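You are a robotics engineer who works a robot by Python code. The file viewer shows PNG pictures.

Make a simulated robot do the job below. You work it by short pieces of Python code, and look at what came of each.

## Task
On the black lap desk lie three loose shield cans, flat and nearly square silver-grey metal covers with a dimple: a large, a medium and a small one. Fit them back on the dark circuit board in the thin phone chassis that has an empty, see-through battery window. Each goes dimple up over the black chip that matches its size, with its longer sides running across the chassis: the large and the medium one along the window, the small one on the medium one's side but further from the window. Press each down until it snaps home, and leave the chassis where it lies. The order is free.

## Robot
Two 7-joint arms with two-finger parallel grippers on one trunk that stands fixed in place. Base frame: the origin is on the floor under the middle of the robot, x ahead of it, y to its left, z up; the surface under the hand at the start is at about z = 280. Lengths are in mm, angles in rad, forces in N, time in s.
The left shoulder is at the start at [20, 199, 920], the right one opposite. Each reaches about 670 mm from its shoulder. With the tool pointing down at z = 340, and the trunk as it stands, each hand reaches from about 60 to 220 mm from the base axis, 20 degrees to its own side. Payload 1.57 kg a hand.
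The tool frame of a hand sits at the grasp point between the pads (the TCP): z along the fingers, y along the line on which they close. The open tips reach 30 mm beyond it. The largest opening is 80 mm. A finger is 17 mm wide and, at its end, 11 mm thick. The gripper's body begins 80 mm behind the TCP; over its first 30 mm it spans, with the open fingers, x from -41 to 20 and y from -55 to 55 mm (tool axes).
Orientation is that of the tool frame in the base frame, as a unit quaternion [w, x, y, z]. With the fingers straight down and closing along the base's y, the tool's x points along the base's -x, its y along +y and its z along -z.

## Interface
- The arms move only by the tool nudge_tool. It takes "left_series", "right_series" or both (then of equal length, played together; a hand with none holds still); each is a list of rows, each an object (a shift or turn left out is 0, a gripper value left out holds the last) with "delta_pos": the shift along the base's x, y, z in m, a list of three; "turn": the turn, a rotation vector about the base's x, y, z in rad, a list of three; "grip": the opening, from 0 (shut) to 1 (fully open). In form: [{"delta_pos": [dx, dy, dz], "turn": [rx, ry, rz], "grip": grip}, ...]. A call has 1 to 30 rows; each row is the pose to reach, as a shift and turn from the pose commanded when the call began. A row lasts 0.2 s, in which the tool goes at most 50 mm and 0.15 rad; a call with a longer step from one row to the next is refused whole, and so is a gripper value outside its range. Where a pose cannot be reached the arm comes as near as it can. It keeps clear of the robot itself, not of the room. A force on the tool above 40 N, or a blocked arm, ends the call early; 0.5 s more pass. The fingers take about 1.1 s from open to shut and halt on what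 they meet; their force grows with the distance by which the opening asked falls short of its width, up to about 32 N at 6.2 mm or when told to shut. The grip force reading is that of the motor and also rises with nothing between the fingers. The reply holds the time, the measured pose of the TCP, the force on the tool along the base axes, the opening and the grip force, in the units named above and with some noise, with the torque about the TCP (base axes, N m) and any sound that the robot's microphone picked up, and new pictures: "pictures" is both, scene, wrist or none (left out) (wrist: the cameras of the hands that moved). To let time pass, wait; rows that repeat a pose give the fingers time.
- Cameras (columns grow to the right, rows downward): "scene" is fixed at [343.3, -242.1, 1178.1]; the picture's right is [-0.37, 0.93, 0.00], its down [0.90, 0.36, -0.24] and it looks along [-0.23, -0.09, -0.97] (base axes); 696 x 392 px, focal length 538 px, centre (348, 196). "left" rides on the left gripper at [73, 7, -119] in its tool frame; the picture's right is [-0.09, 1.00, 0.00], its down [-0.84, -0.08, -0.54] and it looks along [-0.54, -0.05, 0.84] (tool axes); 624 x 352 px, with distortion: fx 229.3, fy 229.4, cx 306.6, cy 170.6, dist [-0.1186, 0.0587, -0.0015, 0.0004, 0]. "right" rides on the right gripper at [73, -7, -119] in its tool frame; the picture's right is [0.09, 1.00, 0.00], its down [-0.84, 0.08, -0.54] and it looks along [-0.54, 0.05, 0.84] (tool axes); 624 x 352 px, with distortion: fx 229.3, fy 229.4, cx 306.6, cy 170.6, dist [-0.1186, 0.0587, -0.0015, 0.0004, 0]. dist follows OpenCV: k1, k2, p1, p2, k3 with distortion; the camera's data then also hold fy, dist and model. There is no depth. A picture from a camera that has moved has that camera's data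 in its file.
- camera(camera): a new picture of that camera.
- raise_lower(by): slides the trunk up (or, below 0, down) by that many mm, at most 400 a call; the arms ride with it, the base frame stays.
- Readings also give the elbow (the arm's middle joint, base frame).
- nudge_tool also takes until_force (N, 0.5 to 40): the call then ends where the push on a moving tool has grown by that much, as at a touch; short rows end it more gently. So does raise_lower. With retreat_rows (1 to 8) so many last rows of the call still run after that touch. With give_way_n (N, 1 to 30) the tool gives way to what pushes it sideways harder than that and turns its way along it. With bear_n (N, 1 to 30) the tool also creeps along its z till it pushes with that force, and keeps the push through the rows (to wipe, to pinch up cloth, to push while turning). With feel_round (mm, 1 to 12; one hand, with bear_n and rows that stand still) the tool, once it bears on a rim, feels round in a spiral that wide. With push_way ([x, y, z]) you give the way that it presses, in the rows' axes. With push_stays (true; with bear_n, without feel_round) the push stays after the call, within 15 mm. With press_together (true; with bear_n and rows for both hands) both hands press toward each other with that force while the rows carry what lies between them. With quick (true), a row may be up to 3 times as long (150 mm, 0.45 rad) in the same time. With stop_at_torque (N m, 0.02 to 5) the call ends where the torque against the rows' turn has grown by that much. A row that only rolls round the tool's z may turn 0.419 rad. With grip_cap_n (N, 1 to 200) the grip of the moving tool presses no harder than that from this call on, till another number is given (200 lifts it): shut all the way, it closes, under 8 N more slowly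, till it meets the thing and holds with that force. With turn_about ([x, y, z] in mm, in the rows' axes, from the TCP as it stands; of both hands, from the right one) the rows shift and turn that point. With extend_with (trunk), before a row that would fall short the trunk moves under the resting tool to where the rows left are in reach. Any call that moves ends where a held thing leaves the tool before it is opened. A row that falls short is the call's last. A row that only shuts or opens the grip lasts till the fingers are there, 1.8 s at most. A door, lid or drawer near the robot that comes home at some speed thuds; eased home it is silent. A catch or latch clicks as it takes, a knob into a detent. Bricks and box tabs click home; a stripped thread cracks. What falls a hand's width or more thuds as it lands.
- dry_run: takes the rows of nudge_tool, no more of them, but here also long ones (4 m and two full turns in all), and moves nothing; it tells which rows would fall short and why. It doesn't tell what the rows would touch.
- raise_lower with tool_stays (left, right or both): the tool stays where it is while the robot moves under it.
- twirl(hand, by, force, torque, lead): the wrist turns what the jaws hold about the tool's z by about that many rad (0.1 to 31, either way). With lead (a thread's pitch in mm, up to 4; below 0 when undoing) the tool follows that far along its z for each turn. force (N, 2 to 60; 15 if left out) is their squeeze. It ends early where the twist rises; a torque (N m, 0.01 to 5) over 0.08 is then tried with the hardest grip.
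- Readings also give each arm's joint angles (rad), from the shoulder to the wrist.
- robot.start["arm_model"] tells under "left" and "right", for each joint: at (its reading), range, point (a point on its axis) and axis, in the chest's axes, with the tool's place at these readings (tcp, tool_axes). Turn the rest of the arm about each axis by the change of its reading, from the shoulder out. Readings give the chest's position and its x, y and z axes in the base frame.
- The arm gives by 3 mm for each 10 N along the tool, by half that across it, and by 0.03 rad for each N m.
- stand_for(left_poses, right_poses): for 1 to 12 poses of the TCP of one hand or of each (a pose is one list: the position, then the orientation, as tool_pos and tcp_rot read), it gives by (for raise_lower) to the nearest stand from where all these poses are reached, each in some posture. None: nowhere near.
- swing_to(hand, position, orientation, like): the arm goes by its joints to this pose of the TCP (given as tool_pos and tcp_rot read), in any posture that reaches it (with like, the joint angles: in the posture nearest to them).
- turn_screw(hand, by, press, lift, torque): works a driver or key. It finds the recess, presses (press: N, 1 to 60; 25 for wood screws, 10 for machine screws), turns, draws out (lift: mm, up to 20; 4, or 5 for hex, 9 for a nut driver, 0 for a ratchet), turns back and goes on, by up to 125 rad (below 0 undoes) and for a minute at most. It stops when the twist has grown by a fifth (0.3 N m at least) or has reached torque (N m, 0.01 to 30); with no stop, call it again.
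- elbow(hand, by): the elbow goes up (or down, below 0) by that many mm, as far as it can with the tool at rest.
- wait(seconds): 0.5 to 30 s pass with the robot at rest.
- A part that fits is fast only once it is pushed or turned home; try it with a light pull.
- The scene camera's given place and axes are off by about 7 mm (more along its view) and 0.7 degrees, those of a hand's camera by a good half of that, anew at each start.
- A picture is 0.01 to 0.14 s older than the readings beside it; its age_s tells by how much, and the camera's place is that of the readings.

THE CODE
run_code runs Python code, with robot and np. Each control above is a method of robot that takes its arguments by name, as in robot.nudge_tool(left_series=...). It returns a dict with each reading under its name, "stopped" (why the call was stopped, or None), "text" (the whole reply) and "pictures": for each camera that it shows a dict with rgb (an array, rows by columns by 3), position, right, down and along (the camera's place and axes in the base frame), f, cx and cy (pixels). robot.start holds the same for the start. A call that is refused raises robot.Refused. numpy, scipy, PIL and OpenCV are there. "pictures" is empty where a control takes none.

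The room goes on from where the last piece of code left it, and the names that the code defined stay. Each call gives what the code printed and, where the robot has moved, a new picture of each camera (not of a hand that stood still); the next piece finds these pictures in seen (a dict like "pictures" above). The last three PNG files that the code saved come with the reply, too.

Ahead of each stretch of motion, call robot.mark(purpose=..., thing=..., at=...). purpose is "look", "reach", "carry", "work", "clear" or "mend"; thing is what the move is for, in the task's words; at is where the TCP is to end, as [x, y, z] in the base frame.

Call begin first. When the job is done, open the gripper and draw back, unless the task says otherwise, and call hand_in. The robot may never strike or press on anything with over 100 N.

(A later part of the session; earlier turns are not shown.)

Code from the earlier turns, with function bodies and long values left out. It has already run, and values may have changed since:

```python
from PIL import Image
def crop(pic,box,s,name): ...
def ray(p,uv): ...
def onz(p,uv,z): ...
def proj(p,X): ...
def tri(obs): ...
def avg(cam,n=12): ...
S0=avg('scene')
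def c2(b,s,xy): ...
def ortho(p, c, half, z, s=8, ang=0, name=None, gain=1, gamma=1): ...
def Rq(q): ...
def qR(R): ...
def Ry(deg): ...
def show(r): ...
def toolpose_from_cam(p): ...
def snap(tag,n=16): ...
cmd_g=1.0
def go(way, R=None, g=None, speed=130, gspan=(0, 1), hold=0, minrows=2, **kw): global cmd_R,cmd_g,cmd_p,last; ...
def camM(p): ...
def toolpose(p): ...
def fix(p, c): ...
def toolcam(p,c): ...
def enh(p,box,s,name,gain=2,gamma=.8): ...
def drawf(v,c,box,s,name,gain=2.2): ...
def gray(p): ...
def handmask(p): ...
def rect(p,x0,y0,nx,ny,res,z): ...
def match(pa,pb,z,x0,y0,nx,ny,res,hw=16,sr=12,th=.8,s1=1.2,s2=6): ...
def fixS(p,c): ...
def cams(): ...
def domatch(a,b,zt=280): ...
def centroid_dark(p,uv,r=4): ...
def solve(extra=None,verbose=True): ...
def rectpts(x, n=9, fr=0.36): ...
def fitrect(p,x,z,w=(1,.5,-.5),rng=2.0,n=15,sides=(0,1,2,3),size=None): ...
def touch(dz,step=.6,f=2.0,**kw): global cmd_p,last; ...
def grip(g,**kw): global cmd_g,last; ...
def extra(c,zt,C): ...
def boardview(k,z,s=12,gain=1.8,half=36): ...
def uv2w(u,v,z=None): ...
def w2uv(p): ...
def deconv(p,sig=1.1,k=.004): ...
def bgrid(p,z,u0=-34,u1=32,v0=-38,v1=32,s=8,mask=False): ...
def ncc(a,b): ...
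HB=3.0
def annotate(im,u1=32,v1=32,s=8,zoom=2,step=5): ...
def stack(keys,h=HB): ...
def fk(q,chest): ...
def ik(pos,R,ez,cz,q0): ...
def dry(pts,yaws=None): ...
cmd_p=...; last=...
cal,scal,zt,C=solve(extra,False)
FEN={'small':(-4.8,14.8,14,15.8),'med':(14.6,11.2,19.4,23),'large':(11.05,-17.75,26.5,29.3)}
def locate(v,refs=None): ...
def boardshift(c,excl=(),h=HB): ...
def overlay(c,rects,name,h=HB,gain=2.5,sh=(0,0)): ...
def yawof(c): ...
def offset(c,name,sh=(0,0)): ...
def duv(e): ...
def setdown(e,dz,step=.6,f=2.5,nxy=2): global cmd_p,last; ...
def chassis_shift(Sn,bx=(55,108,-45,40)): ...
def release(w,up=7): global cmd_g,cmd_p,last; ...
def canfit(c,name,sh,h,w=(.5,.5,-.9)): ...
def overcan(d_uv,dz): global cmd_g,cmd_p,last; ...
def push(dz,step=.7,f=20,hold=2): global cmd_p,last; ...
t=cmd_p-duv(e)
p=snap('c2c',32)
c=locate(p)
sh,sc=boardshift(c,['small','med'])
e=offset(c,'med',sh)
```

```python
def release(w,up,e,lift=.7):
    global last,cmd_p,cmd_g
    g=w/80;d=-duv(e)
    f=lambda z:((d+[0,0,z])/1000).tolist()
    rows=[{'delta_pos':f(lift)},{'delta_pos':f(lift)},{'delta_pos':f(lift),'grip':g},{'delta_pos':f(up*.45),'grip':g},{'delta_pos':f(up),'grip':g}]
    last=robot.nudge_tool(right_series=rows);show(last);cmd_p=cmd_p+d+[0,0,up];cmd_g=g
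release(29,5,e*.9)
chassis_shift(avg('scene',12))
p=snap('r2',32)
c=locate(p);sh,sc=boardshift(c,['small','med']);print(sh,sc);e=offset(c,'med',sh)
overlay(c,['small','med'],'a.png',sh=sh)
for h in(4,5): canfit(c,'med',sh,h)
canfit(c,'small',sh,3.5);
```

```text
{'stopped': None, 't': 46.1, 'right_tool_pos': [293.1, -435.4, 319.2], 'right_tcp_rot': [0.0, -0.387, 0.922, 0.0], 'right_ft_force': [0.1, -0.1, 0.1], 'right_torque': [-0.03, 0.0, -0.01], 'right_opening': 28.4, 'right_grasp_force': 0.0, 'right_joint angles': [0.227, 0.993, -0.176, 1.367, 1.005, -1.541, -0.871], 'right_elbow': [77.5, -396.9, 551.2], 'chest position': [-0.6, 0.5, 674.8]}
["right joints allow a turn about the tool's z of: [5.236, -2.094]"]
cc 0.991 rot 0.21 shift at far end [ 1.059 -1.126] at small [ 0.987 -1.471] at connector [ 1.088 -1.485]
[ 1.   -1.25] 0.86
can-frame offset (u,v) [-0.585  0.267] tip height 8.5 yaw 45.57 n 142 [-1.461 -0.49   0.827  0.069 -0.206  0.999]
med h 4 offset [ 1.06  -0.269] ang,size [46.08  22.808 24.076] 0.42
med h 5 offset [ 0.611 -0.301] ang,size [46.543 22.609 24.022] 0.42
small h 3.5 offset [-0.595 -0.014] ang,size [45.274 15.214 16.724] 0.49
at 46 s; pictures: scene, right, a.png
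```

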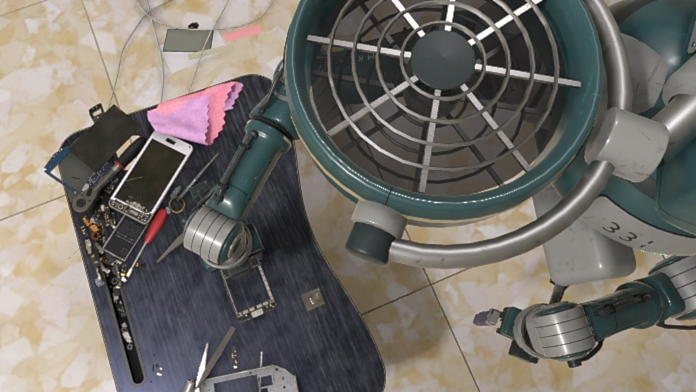

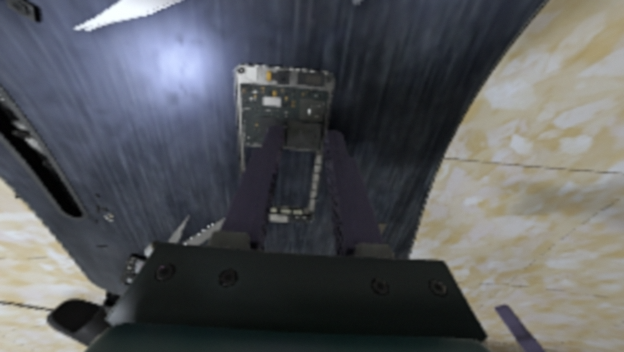

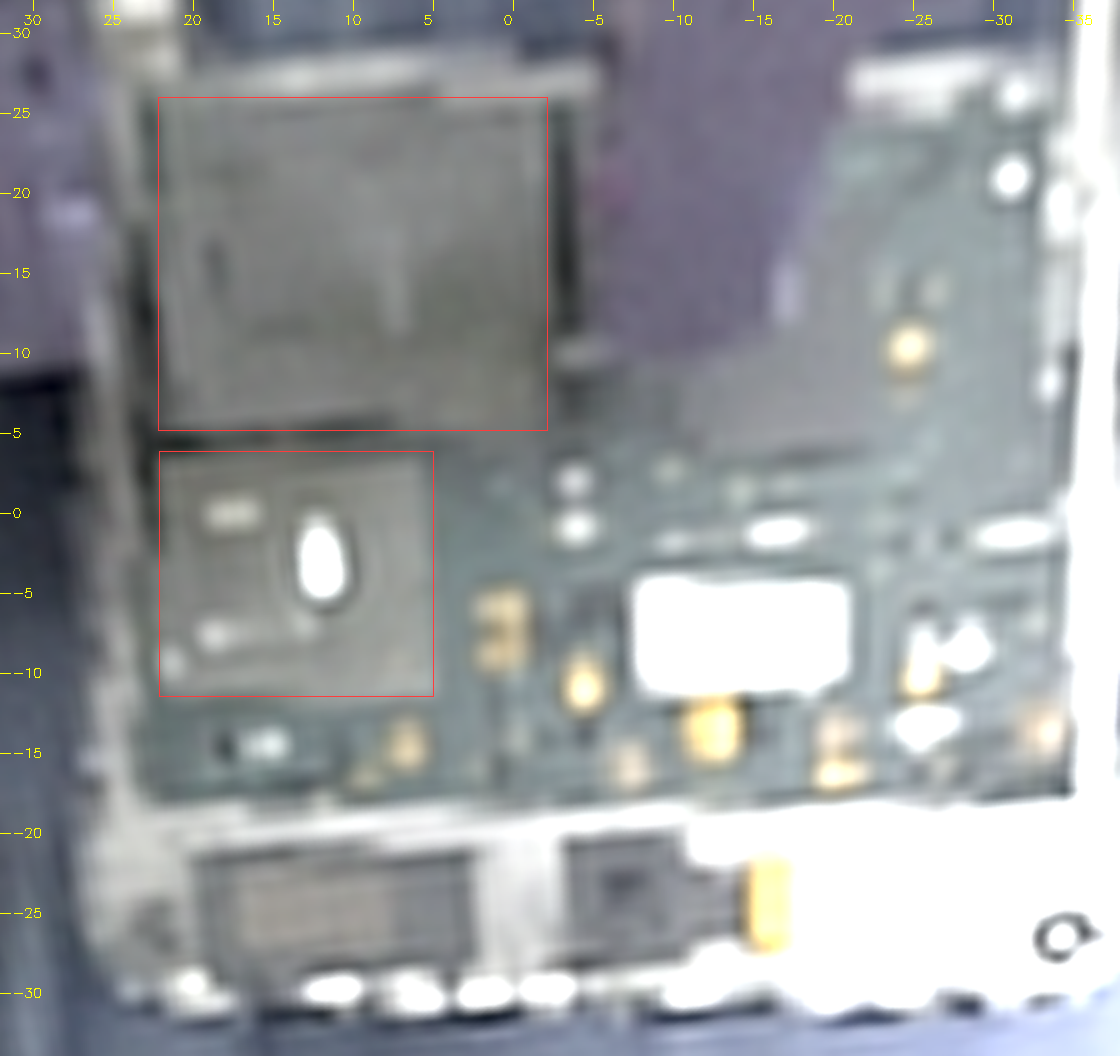

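```python
robot.mark(purpose='work',thing='medium shield can',at=uv2w(15.6,10,314).tolist())
print(cmd_p)
overcan((0.8,0),-1.0)
r=push(311.3-cmd_p[2],f=18)
chassis_shift(avg('scene',12))
```

```text
[ 292.734 -435.824  319.6  ]
{'stopped': None, 't': 49.3, 'right_tool_pos': [293.2, -435.1, 318.8], 'right_tcp_rot': [-0.001, -0.387, 0.922, 0.001], 'right_ft_force': [0.7, 0.2, 0.0], 'right_torque': [0.01, -0.01, 0.0], 'right_opening': 0.0, 'right_grasp_force': 9.6, 'right_joint angles': [0.232, 0.99, -0.182, 1.36, 1.002, -1.539, -0.873], 'right_elbow': [76.7, -395.6, 548.2], 'chest position': [-0.6, 0.5, 674.8]}
["right joints allow a turn about the tool's z of: [5.061, -2.094]"]
{'stopped': None, 't': 52.0, 'right_tool_pos': [294.2, -435.6, 313.5], 'right_tcp_rot': [-0.001, -0.387, 0.922, 0.001], 'right_ft_force': [-1.0, 1.8, 7.6], 'right_mean force': [-1.75, 1.7, 7.84], 'right_torque': [0.07, 0.09, -0.05], 'right_opening': 0.0, 'right_grasp_force': 10.4, 'right_joint angles': [0.237, 0.979, -0.188, 1.34, 0.995, -1.527, -0.883], 'right_elbow': [77.0, -394.6, 548.4], 'chest position': [-0.6, 0.3, 674.9]}
["right joints allow a turn about the tool's z of: [5.061, -2.094]", 'heard: snap']
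cc 0.99 rot 0.3 shift at far end [ 1.015 -1.401] at small [ 0.911 -1.903] at connector [ 1.059 -1.924]
at 52 s; pictures: scene, right
```

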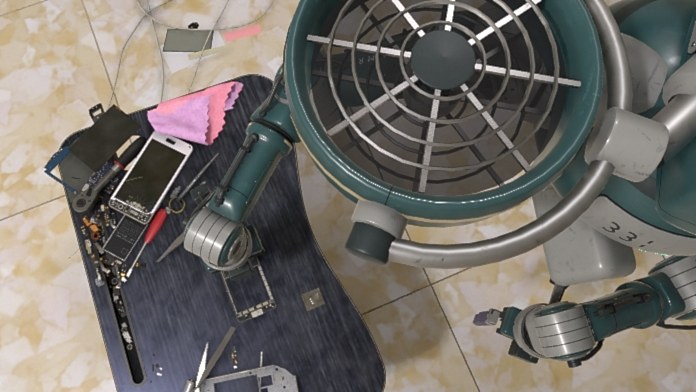

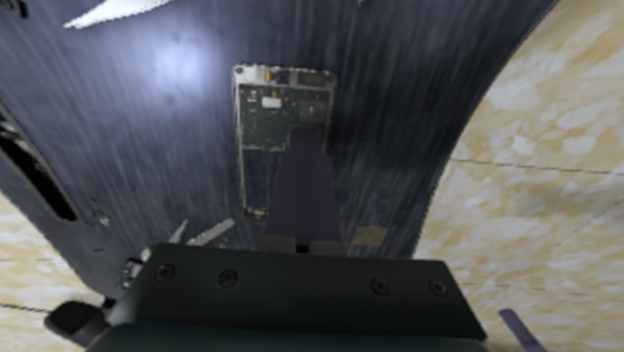

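```python
txt=dry([cmd_p+[0,0,25],(310,-312,335),(310,-312,309),(310,-312,330),uv2w(12,-19.5,325),uv2w(12,-19.5,306)]);print(txt)
if 'every row' in txt:
    robot.mark(purpose='reach',thing='large shield can',at=[309.4,-311.4,310.4])
    go([cmd_p+[0,0,8],cmd_p+[0,0,22],(310.3,-312.6,332),(310.3,-312.6,317)],Ry(45.5),g=41/80,gspan=(.2,1),speed=65)
    p=snap('in_l',32);c=locate(p)
    xl,s=fitrect(deconv(c,1.),(309.4,-311.4,45.3,28.3,31.3),zt+1.7,w=(.6,.6,-1));print(xl,s,c['tp'],c['corr'],yawof(c),c['n'])
    drawf(p,cal,(250,90,360,180),8,'b.png')
    S4=avg('scene',24);chassis_shift(S4)
    Image.fromarray(annotate(bgrid(deconv(fixS(S4,scal),.5),zt+HB)*1.7)).save('c.png')
```

```text
every row is in reach
{'stopped': None, 't': 54.9, 'right_tool_pos': [310.8, -312.5, 317.5], 'right_tcp_rot': [-0.001, -0.387, 0.922, 0.0], 'right_ft_force': [-0.8, -0.4, 0.1], 'right_torque': [0.02, 0.03, -0.03], 'right_opening': 40.4, 'right_grasp_force': 0.1, 'right_joint angles': [0.302, 0.801, -0.349, 1.684, 0.85, -1.693, -0.469], 'right_elbow': [94.4, -364.0, 517.8], 'chest position': [-0.5, 0.5, 674.8]}
["right joints allow a turn about the tool's z of: [4.712, -2.618]"]
[ 309.184 -311.905   44.891   28.256   31.336] 0.36 [ 308.723 -312.581  316.35 ] [-0.308 -0.62   0.013 -0.251  0.056 -0.028] 45.569349877872696 5
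cc 0.742 rot 1.01 shift at far end [ 0.841 -1.796] at small [ 0.503 -3.476] at connector [ 0.998 -3.542]
at 55 s; pictures: scene, right, b.png, c.png
```

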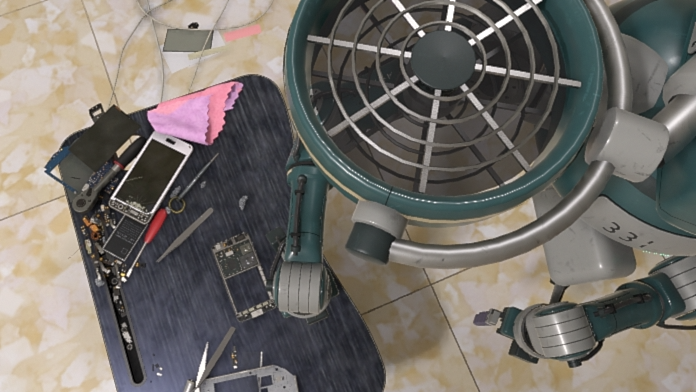

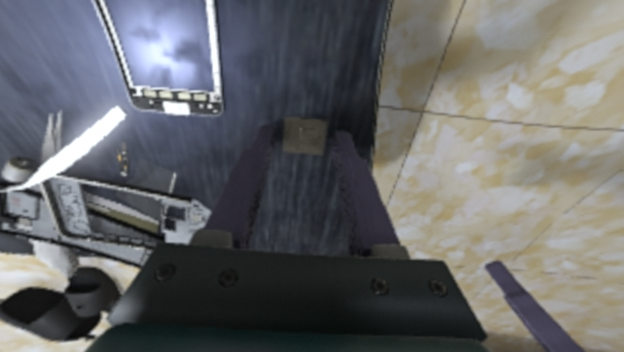

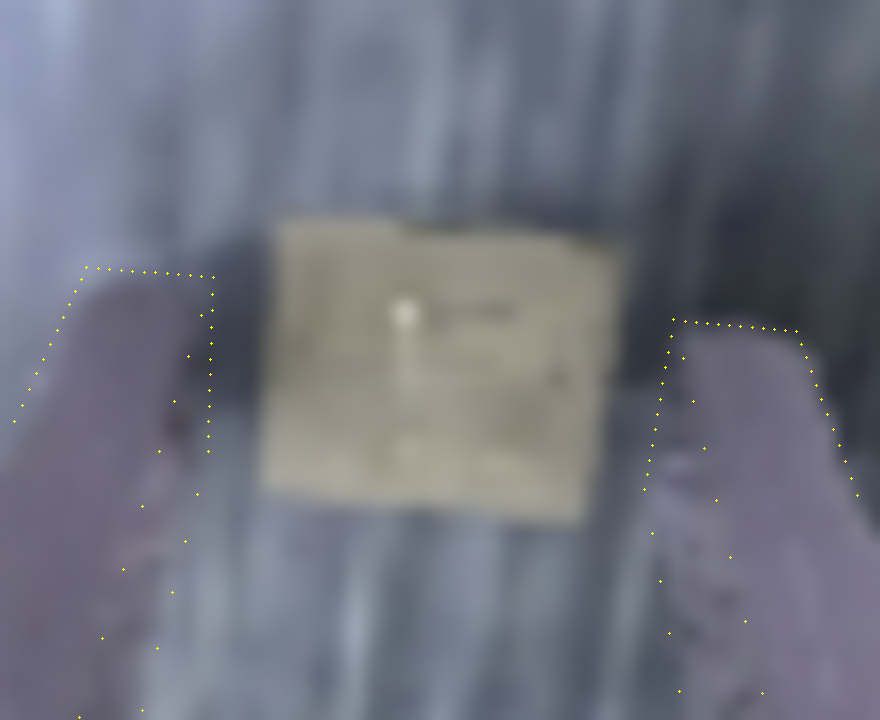

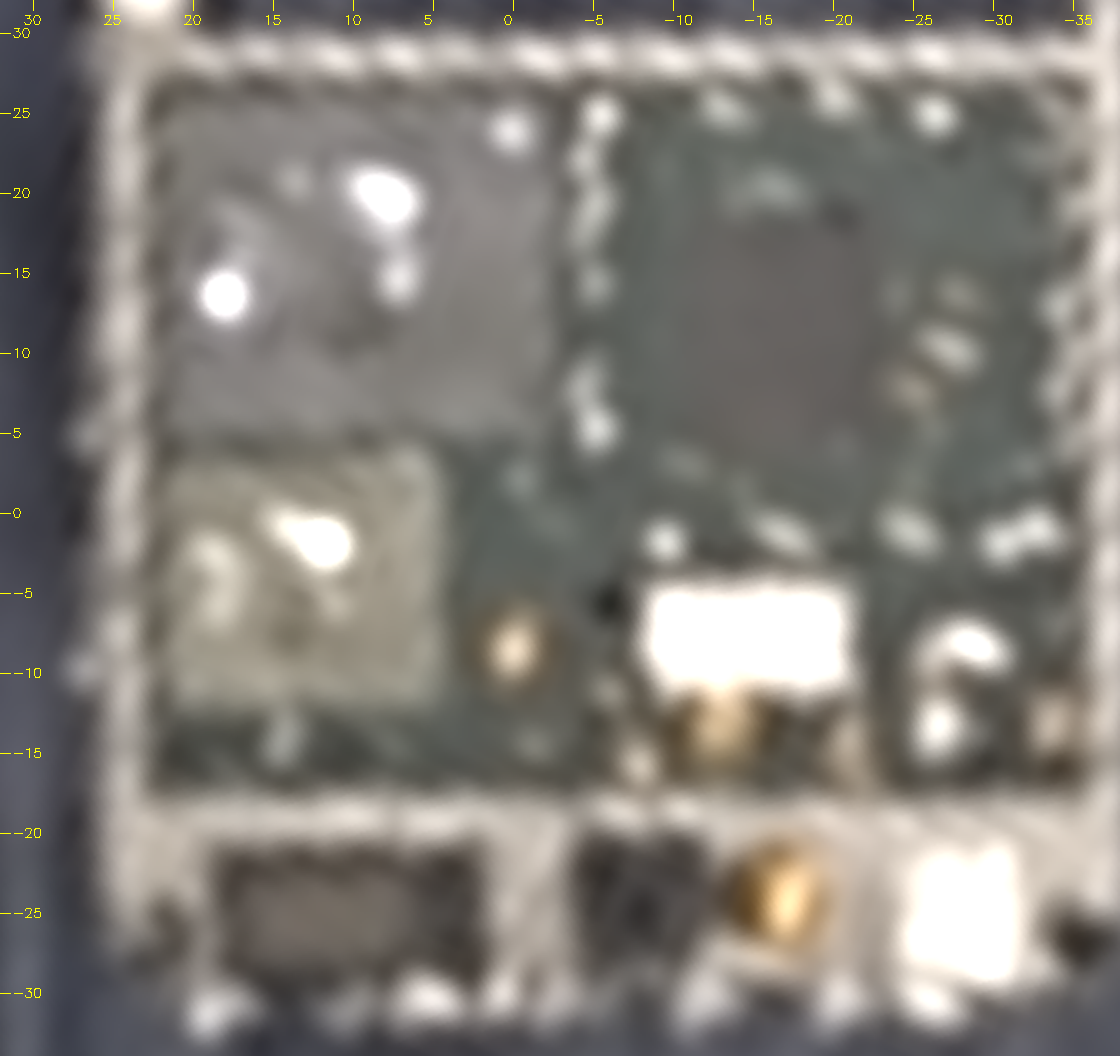

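```python
e=w2uv(c['tp'])-w2uv(xl[:2]);print(e)
r=setdown(e,-9,step=.7,f=2.0,nxy=3)
if r['stopped'] and r['right_tool_pos'][2]<312.5:
    grip(0,grip_cap_n=10)
p=snap('grip3',32);p['held']=1
c=fix(p,cal);print(c['tp'])
print(fitrect(deconv(toolcam(p,cal),1.0),(0,0,0,28.3,31.3),28.3,w=(0,1,-.9)))
drawf(p,cal,(250,90,360,180),8,'b.png')
```

```text
[-0.806 -0.145]
{'stopped': "stopped in row 13 (right hand): the force on the tool changed by as much as was asked; the commanded pose now lies on the row's line, as far along as the tool got", 't': 58.0, 'right_tool_pos': [311.2, -312.0, 310.5], 'right_tcp_rot': [-0.001, -0.387, 0.922, 0.0], 'right_ft_force': [1.2, 0.6, 0.6], 'right_torque': [0.0, -0.04, -0.02], 'right_opening': 40.4, 'right_grasp_force': 0.2, 'right_joint angles': [0.295, 0.792, -0.358, 1.665, 0.838, -1.67, -0.475], 'right_elbow': [91.7, -363.1, 515.0], 'chest position': [-0.5, 0.5, 674.8]}
["right joints allow a turn about the tool's z of: [4.538, -2.618]", "stopped in row 13 (right hand): the force on the tool changed by as much as was asked; the commanded pose now lies on the row's line, as far along as the tool got"]
{'stopped': None, 't': 59.4, 'right_tool_pos': [311.2, -312.1, 310.6], 'right_tcp_rot': [-0.001, -0.387, 0.922, 0.0], 'right_ft_force': [-0.1, 1.3, -0.3], 'right_mean force': [0.0, 0.12, 0.01], 'right_torque': [0.01, -0.01, 0.01], 'right_opening': 30.8, 'right_grasp_force': 9.3, 'right_joint angles': [0.295, 0.792, -0.358, 1.665, 0.84, -1.67, -0.475], 'right_elbow': [91.7, -363.1, 515.0], 'chest position': [-0.5, 0.5, 674.8]}
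["right joints allow a turn about the tool's z of: [4.538, -2.618]"]
[ 309.258 -311.519  310.235]
(array([-1.24 , -0.049, -0.41 , 28.345, 31.104]), np.float64(0.29))
at 59 s; pictures: scene, right, b.png
```

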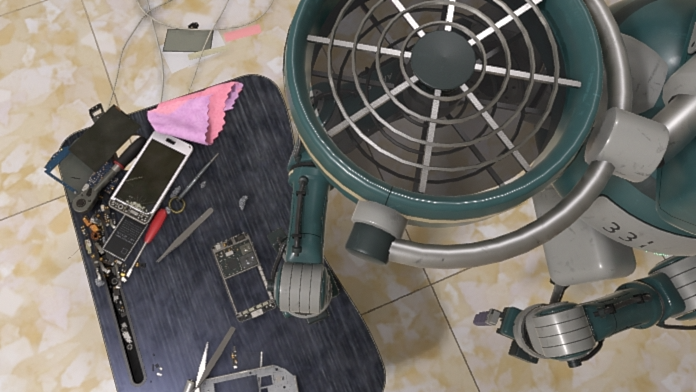

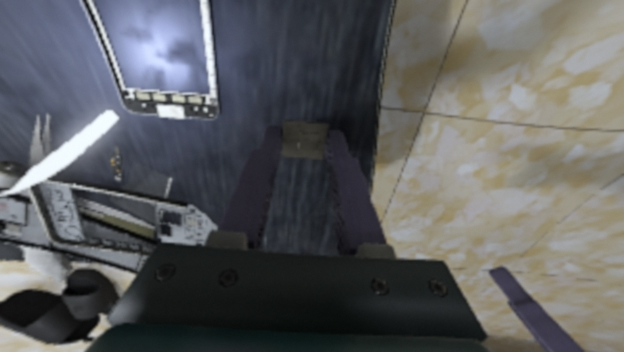

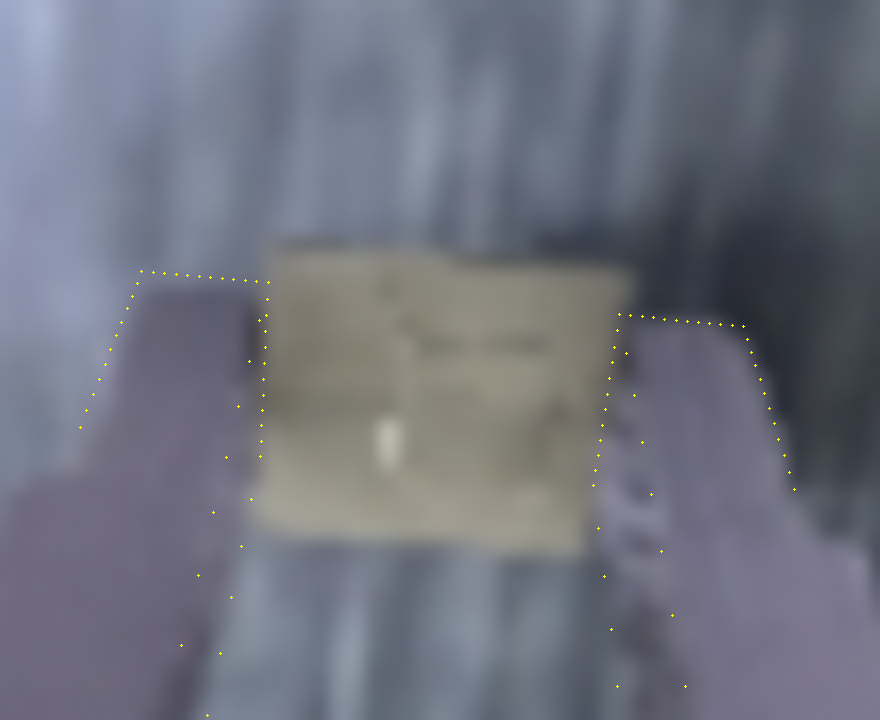

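```python
FEN['large']=(11.05,-17.8,26.7,29.7)
inhand=np.array([-1.24,-0.05,30]);sh=np.array([1.0,-1.7])
e=offset(c,'large',sh)
t=cmd_p-duv(e+[.5,-.5]);t[2]=316.8
robot.mark(purpose='carry',thing='large shield can',at=[float(t[0]),float(t[1]),314.5])
go([cmd_p+[0,0,8],cmd_p+[0,0,22],t+[0,0,16],t],Ry(45.65),speed=62,hold=1)
p=snap('c3a',32);p['held']=1
print(fitrect(deconv(toolcam(p,cal),1.0),(-1.2,0,0,28.3,31.3),28.3,w=(.5,.5,-.9)))
c=locate(p);sh,sc=boardshift(c,['small','med']);print(sh,sc);e=offset(c,'large',sh)
overlay(c,['small','med','large'],'a.png',sh=sh,gain=2)
```

```text
can-frame offset (u,v) [104.932 103.431] tip height -0.09 yaw 45.67 n None None
{'stopped': None, 't': 62.5, 'right_tool_pos': [309.6, -458.2, 318.3], 'right_tcp_rot': [-0.002, -0.388, 0.922, 0.001], 'right_ft_force': [-0.2, -0.2, 0.7], 'right_torque': [-0.01, 0.02, 0.05], 'right_opening': 30.8, 'right_grasp_force': 9.1, 'right_joint angles': [0.41, 0.955, -0.264, 1.124, 0.976, -1.517, -1.014], 'right_elbow': [98.6, -391.9, 555.3], 'chest position': [-0.5, 0.7, 674.8]}
["right joints allow a turn about the tool's z of: [5.061, -2.094]"]
(array([-0.959,  0.016,  0.325, 29.174, 31.292]), np.float64(0.36))
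[ 0.875 -1.75 ] 0.83
can-frame offset (u,v) [0.067 1.5  ] tip height 5.72 yaw 45.64 n 115 [-0.051  0.454  0.447  0.249  0.079 -0.101]
at 62 s; pictures: scene, right, a.png
```

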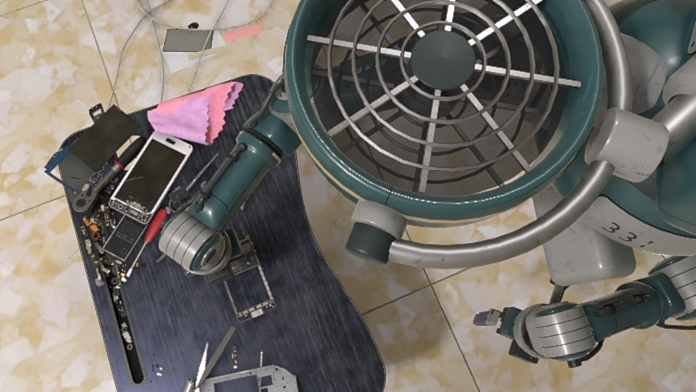

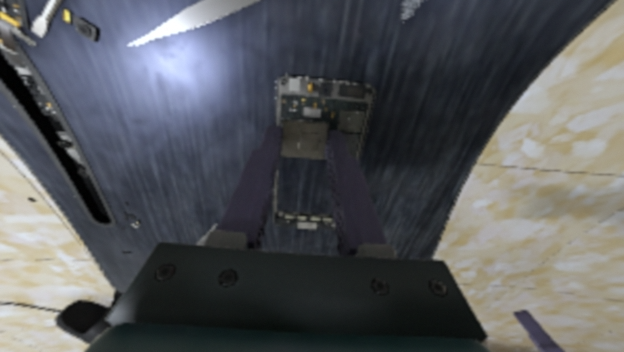

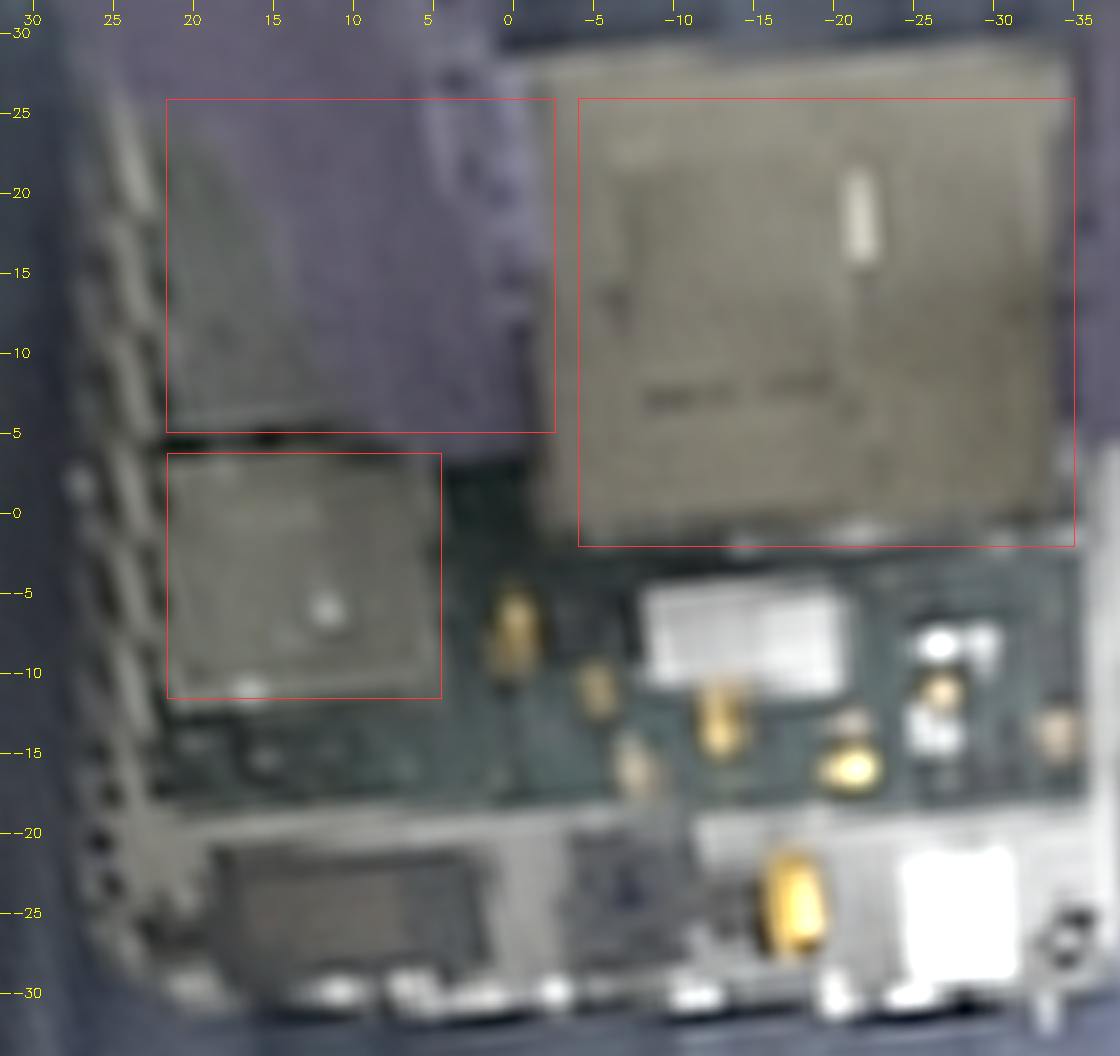

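```python
r=setdown(e*[1,1.08],-1.6,step=.4,f=2.0,nxy=2)
p=snap('c3b',32);p['held']=1
c=locate(p);sh,sc=boardshift(c,['small','med','large']);print(sh,sc);e=offset(c,'large',sh)
overlay(c,['small','med','large'],'a.png',sh=sh,gain=2)
chassis_shift(avg('scene',12))
```

```text
{'stopped': None, 't': 63.7, 'right_tool_pos': [310.9, -459.4, 314.0], 'right_tcp_rot': [-0.001, -0.387, 0.922, 0.0], 'right_ft_force': [-1.1, -0.3, 0.4], 'right_torque': [0.0, 0.02, 0.01], 'right_opening': 30.8, 'right_grasp_force': 9.8, 'right_joint angles': [0.421, 0.948, -0.269, 1.105, 0.969, -1.51, -1.023], 'right_elbow': [100.8, -388.9, 556.7], 'chest position': [-0.5, 0.5, 674.8]}
["right joints allow a turn about the tool's z of: [4.887, -1.92]"]
[ 0.75 -1.75] 0.83
can-frame offset (u,v) [ 0.03  -0.196] tip height 3.77 yaw 45.58 n 108 [-0.794 -0.004 -0.108  0.325  0.605 -0.56 ]
cc 0.989 rot 0.33 shift at far end [ 1.057 -1.466] at small [ 0.945 -2.006] at connector [ 1.104 -2.028]
at 64 s; pictures: scene, a.png
```

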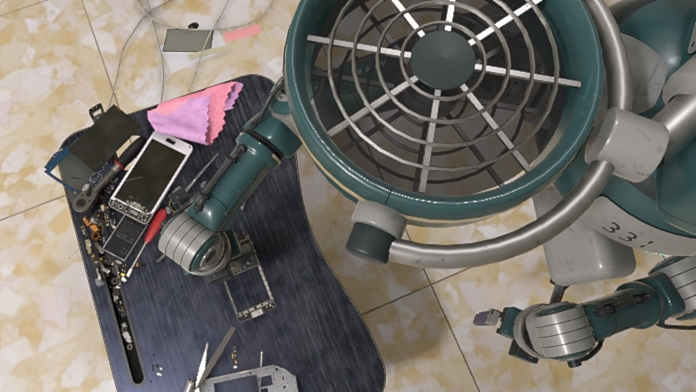

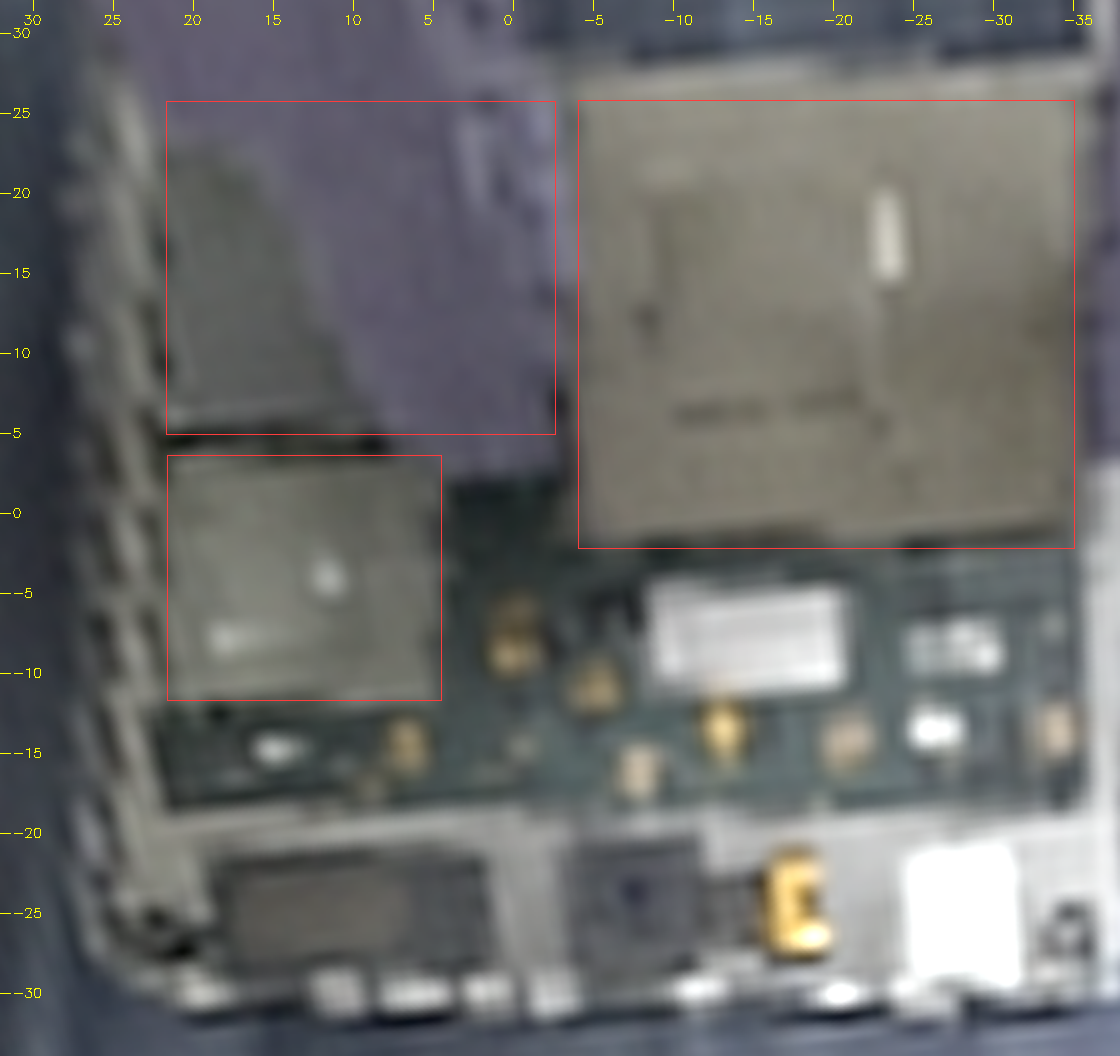

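```python
g=36/80
last=robot.nudge_tool(right_series=[{'delta_pos':[0,0,.0002]},{'delta_pos':[0,0,.0002],'grip':g},{'delta_pos':[0,0,.002],'grip':g},{'delta_pos':[0,0,.0045],'grip':g}]);show(last);cmd_p=cmd_p+[0,0,4.5]
chassis_shift(avg('scene',12))
p=snap('r3',32)
c=locate(p);sh,sc=boardshift(c,['small','med','large']);print(sh,sc);e=offset(c,'large',sh)
overlay(c,['small','med','large'],'a.png',sh=sh,gain=2)
for h in(4,5): canfit(c,'large',sh,h)
print(cmd_p)
```

```text
{'stopped': None, 't': 65.5, 'right_tool_pos': [311.2, -460.0, 318.8], 'right_tcp_rot': [-0.001, -0.387, 0.922, 0.0], 'right_ft_force': [0.1, 0.2, -0.2], 'right_torque': [0.01, 0.03, -0.02], 'right_opening': 36.0, 'right_grasp_force': 0.1, 'right_joint angles': [0.419, 0.956, -0.264, 1.122, 0.974, -1.522, -1.016], 'right_elbow': [103.1, -387.4, 556.6], 'chest position': [-0.5, 0.5, 674.8]}
["right joints allow a turn about the tool's z of: [5.061, -2.094]"]
cc 0.99 rot 0.27 shift at far end [ 1.051 -1.473] at small [ 0.956 -1.927] at connector [ 1.09  -1.946]
[ 0.75 -1.75] 0.81
can-frame offset (u,v) [ 0.375 -0.199] tip height 8.17 yaw 45.6 n 94 [-0.775  1.752 -0.022  0.662  0.527 -0.117]
large h 4 offset [ 1.053 -0.232] ang,size [45.855 29.069 31.192] 0.34
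large h 5 offset [ 0.583 -0.262] ang,size [45.85  28.881 30.989] 0.34
[ 311.387 -460.451  319.7  ]
at 65 s; pictures: scene, right, a.png
```

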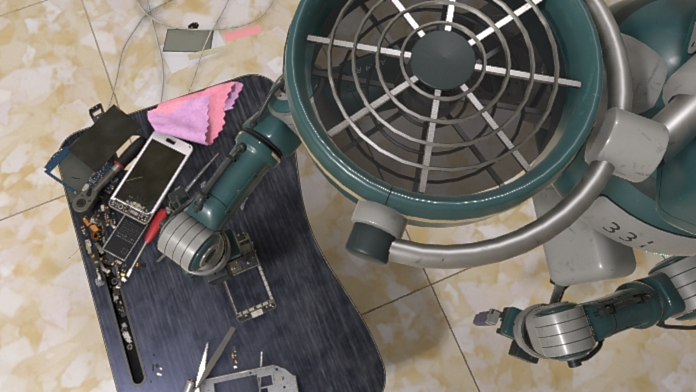

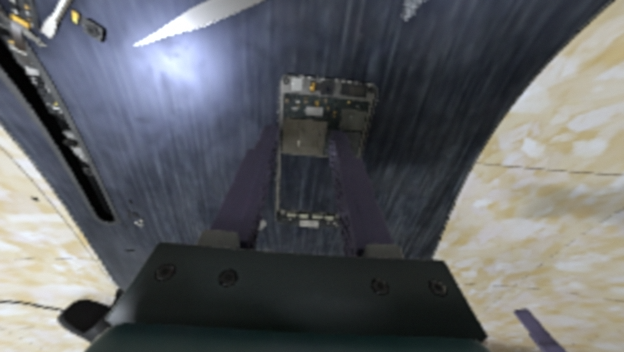

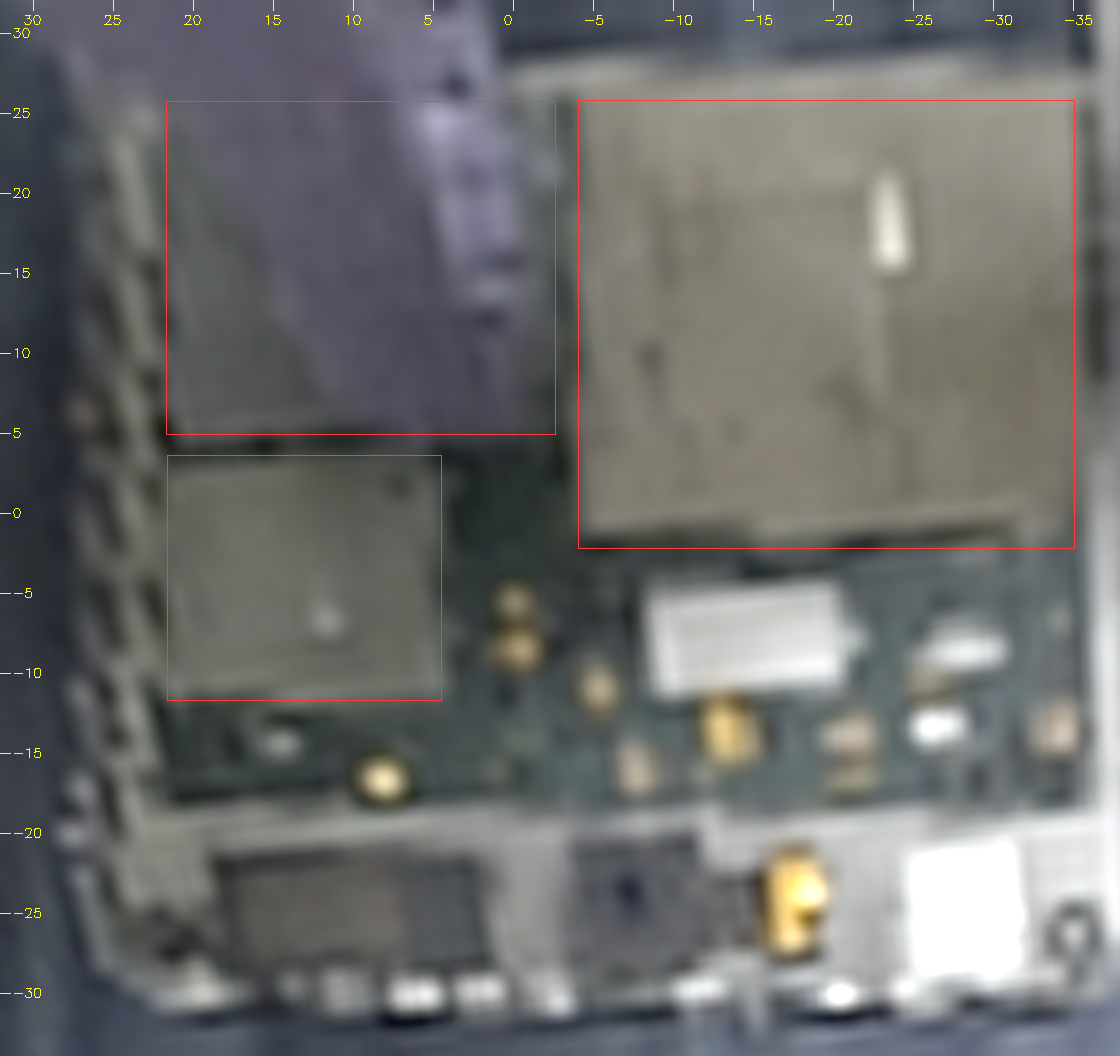

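```python
robot.mark(purpose='work',thing='large shield can',at=uv2w(11.9,-19.6,314).tolist())
overcan((1.0,0.2),-0.8)
r=push(311.3-cmd_p[2],f=18)
chassis_shift(avg('scene',12))
```

```text
{'stopped': None, 't': 68.5, 'right_tool_pos': [312.2, -459.1, 317.8], 'right_tcp_rot': [-0.001, -0.387, 0.922, 0.0], 'right_ft_force': [-0.6, 0.8, 0.3], 'right_torque': [0.02, -0.02, 0.04], 'right_opening': 0.0, 'right_grasp_force': 24.8, 'right_joint angles': [0.426, 0.951, -0.267, 1.115, 0.97, -1.522, -1.018], 'right_elbow': [103.1, -390.1, 555.3], 'chest position': [-0.5, 0.5, 674.8]}
["right joints allow a turn about the tool's z of: [5.061, -2.094]"]
{'stopped': None, 't': 71.3, 'right_tool_pos': [313.2, -459.7, 313.3], 'right_tcp_rot': [0.0, -0.388, 0.922, 0.001], 'right_ft_force': [-0.8, 1.9, 8.0], 'right_mean force': [-1.51, 1.21, 8.45], 'right_torque': [0.08, 0.05, -0.01], 'right_opening': 0.0, 'right_grasp_force': 24.6, 'right_joint angles': [0.435, 0.939, -0.274, 1.089, 0.963, -1.508, -1.03], 'right_elbow': [104.0, -390.1, 551.9], 'chest position': [-0.6, 0.2, 674.8]}
["right joints allow a turn about the tool's z of: [4.887, -1.92]", 'heard: snap']
cc 0.991 rot 0.39 shift at far end [ 1.436 -1.816] at small [ 1.303 -2.458] at connector [ 1.493 -2.484]
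at 71 s; pictures: scene, right
```

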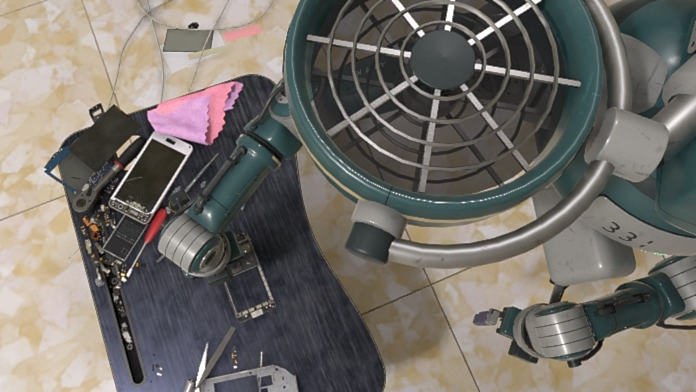

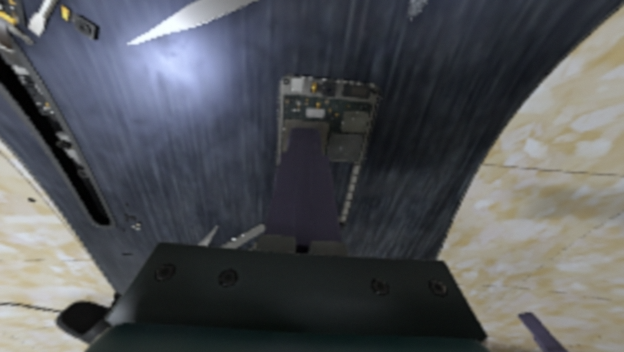

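```python
end=np.array([250,-485,400.])
txt=dry([cmd_p+[0,0,40],end]);print(txt)
if 'every row' in txt:
    robot.mark(purpose='clear',thing='large shield can',at=end.tolist())
    go([cmd_p+[0,0,10],cmd_p+[0,0,45],end],g=1.0,gspan=(.25,1),speed=70,grip_cap_n=200)
p=snap('end',32);c=locate(p);sh,sc=boardshift(c,['small','med','large']);print(sh,sc)
S5=avg('scene',24);chassis_shift(S5)
overlay(c,['small','med','large'],'a.png',sh=(1.3,-2.3),gain=1.3)
o=annotate(bgrid(deconv(fixS(S5,scal),.5),zt+HB)*1.7);Image.fromarray(o).save('b.png')
Image.fromarray(np.hstack([enh(S0,(30,70,400,392),2,None,1.2),enh(S5,(30,70,400,392),2,None,1.2)])).save('c.png')
```

```text
every row is in reach
{'stopped': None, 't': 73.6, 'right_tool_pos': [251.4, -485.0, 399.7], 'right_tcp_rot': [0.0, -0.387, 0.922, 0.001], 'right_ft_force': [-0.5, 0.5, -0.4], 'right_torque': [0.02, 0.03, -0.04], 'right_opening': 80.0, 'right_grasp_force': 0.0, 'right_joint angles': [-0.152, 1.272, 0.229, 1.494, 1.274, -1.614, -0.937], 'right_elbow': [33.9, -426.8, 612.5], 'chest position': [-0.6, 0.5, 674.8]}
["right joints allow a turn about the tool's z of: [4.189, -2.094]"]
[ 1.25 -1.75] 0.68
cc 0.99 rot 0.32 shift at far end [ 1.399 -1.862] at small [ 1.29  -2.386] at connector [ 1.445 -2.408]
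at 74 s; pictures: scene, right, a.png, b.png, c.png
```

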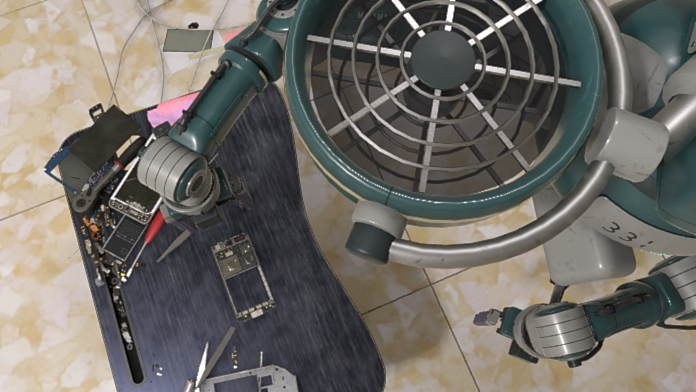

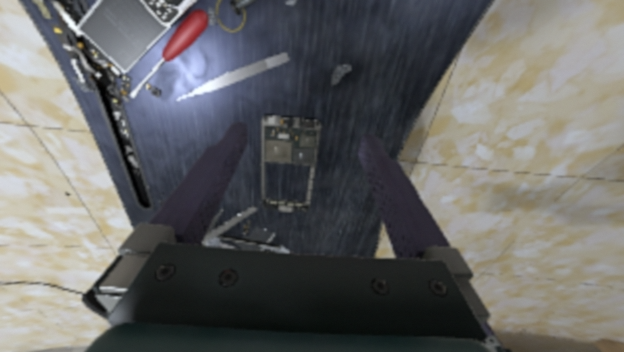

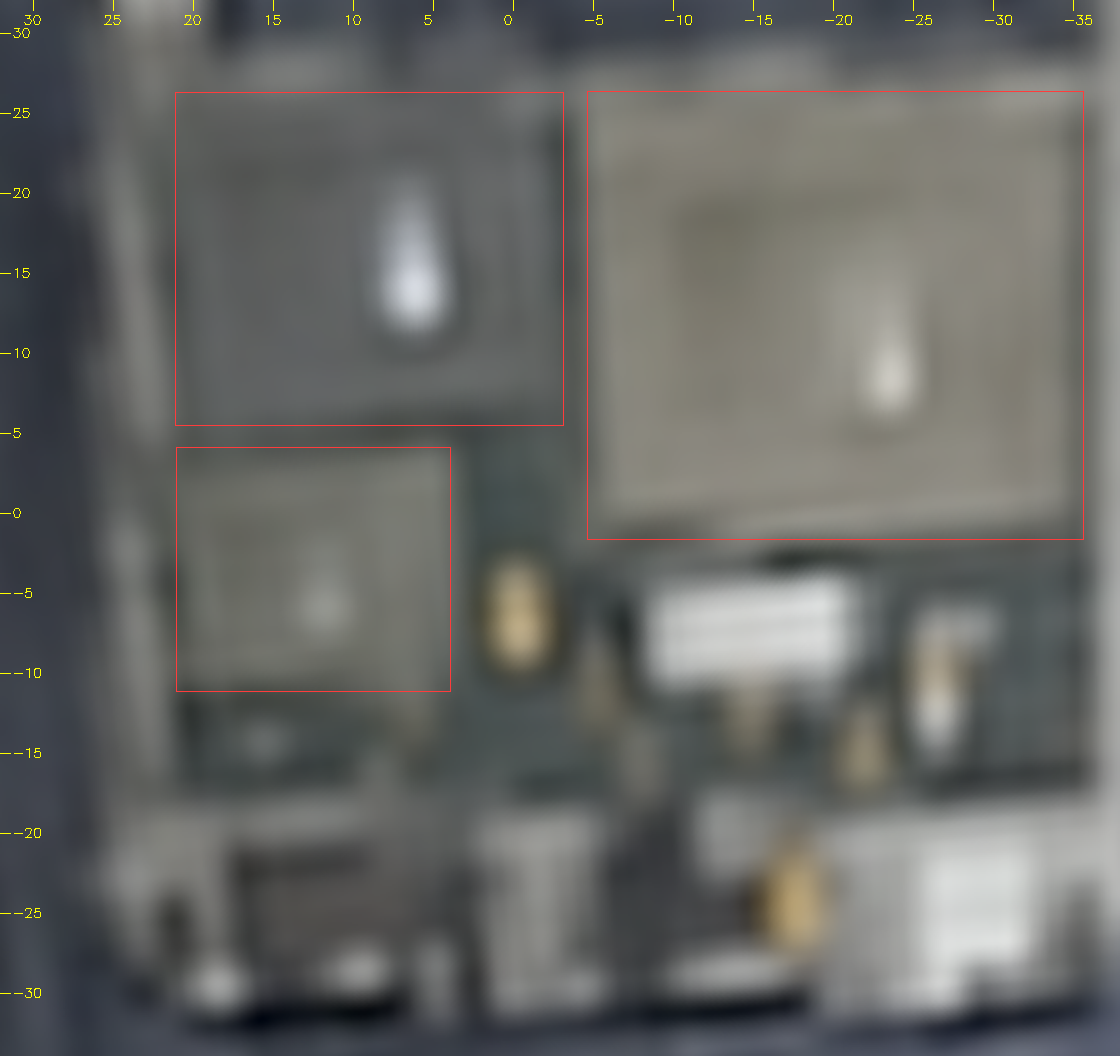

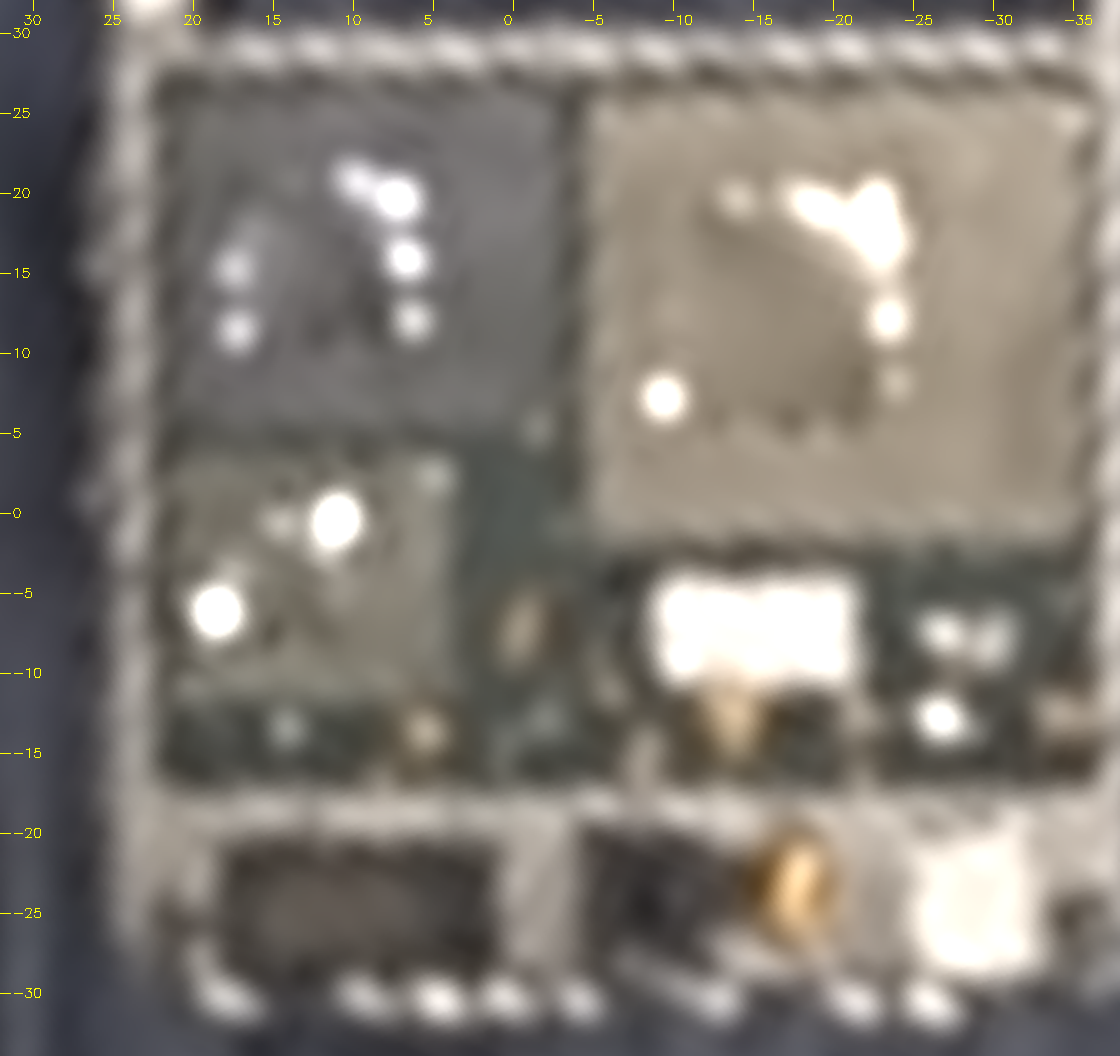

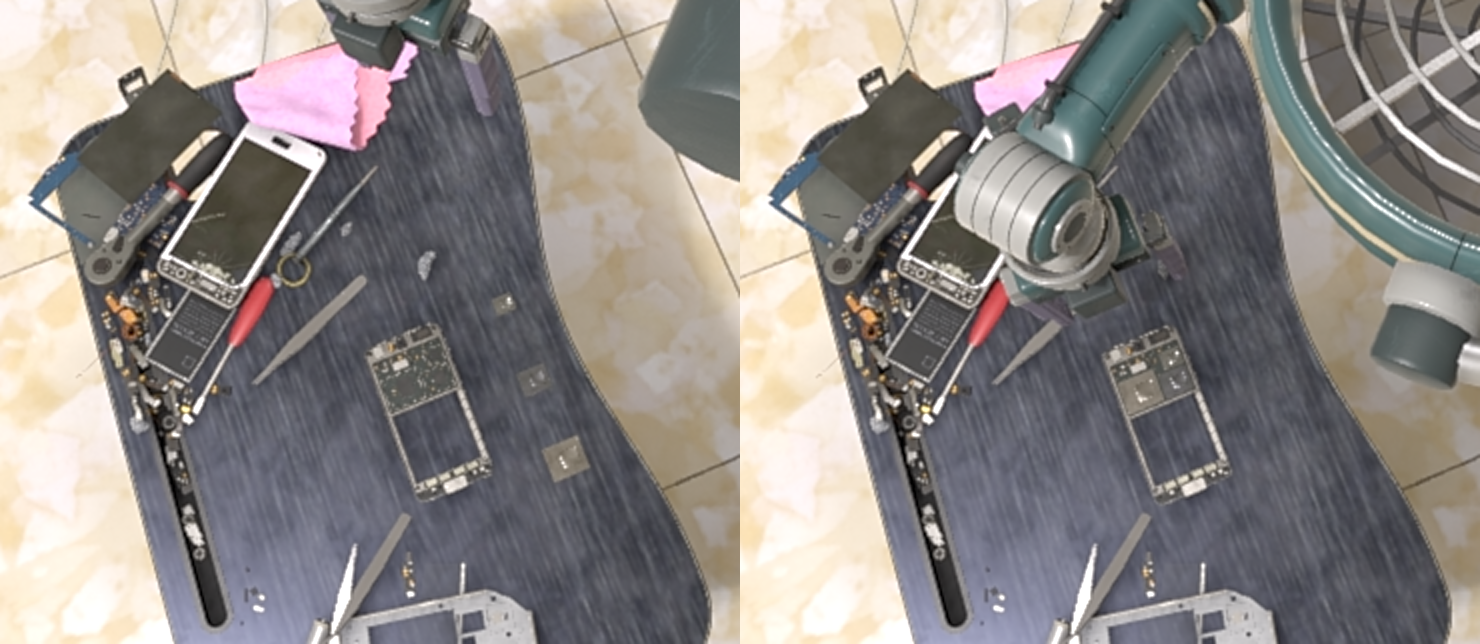

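Request:
hand_in()

```text
Handed in.
```

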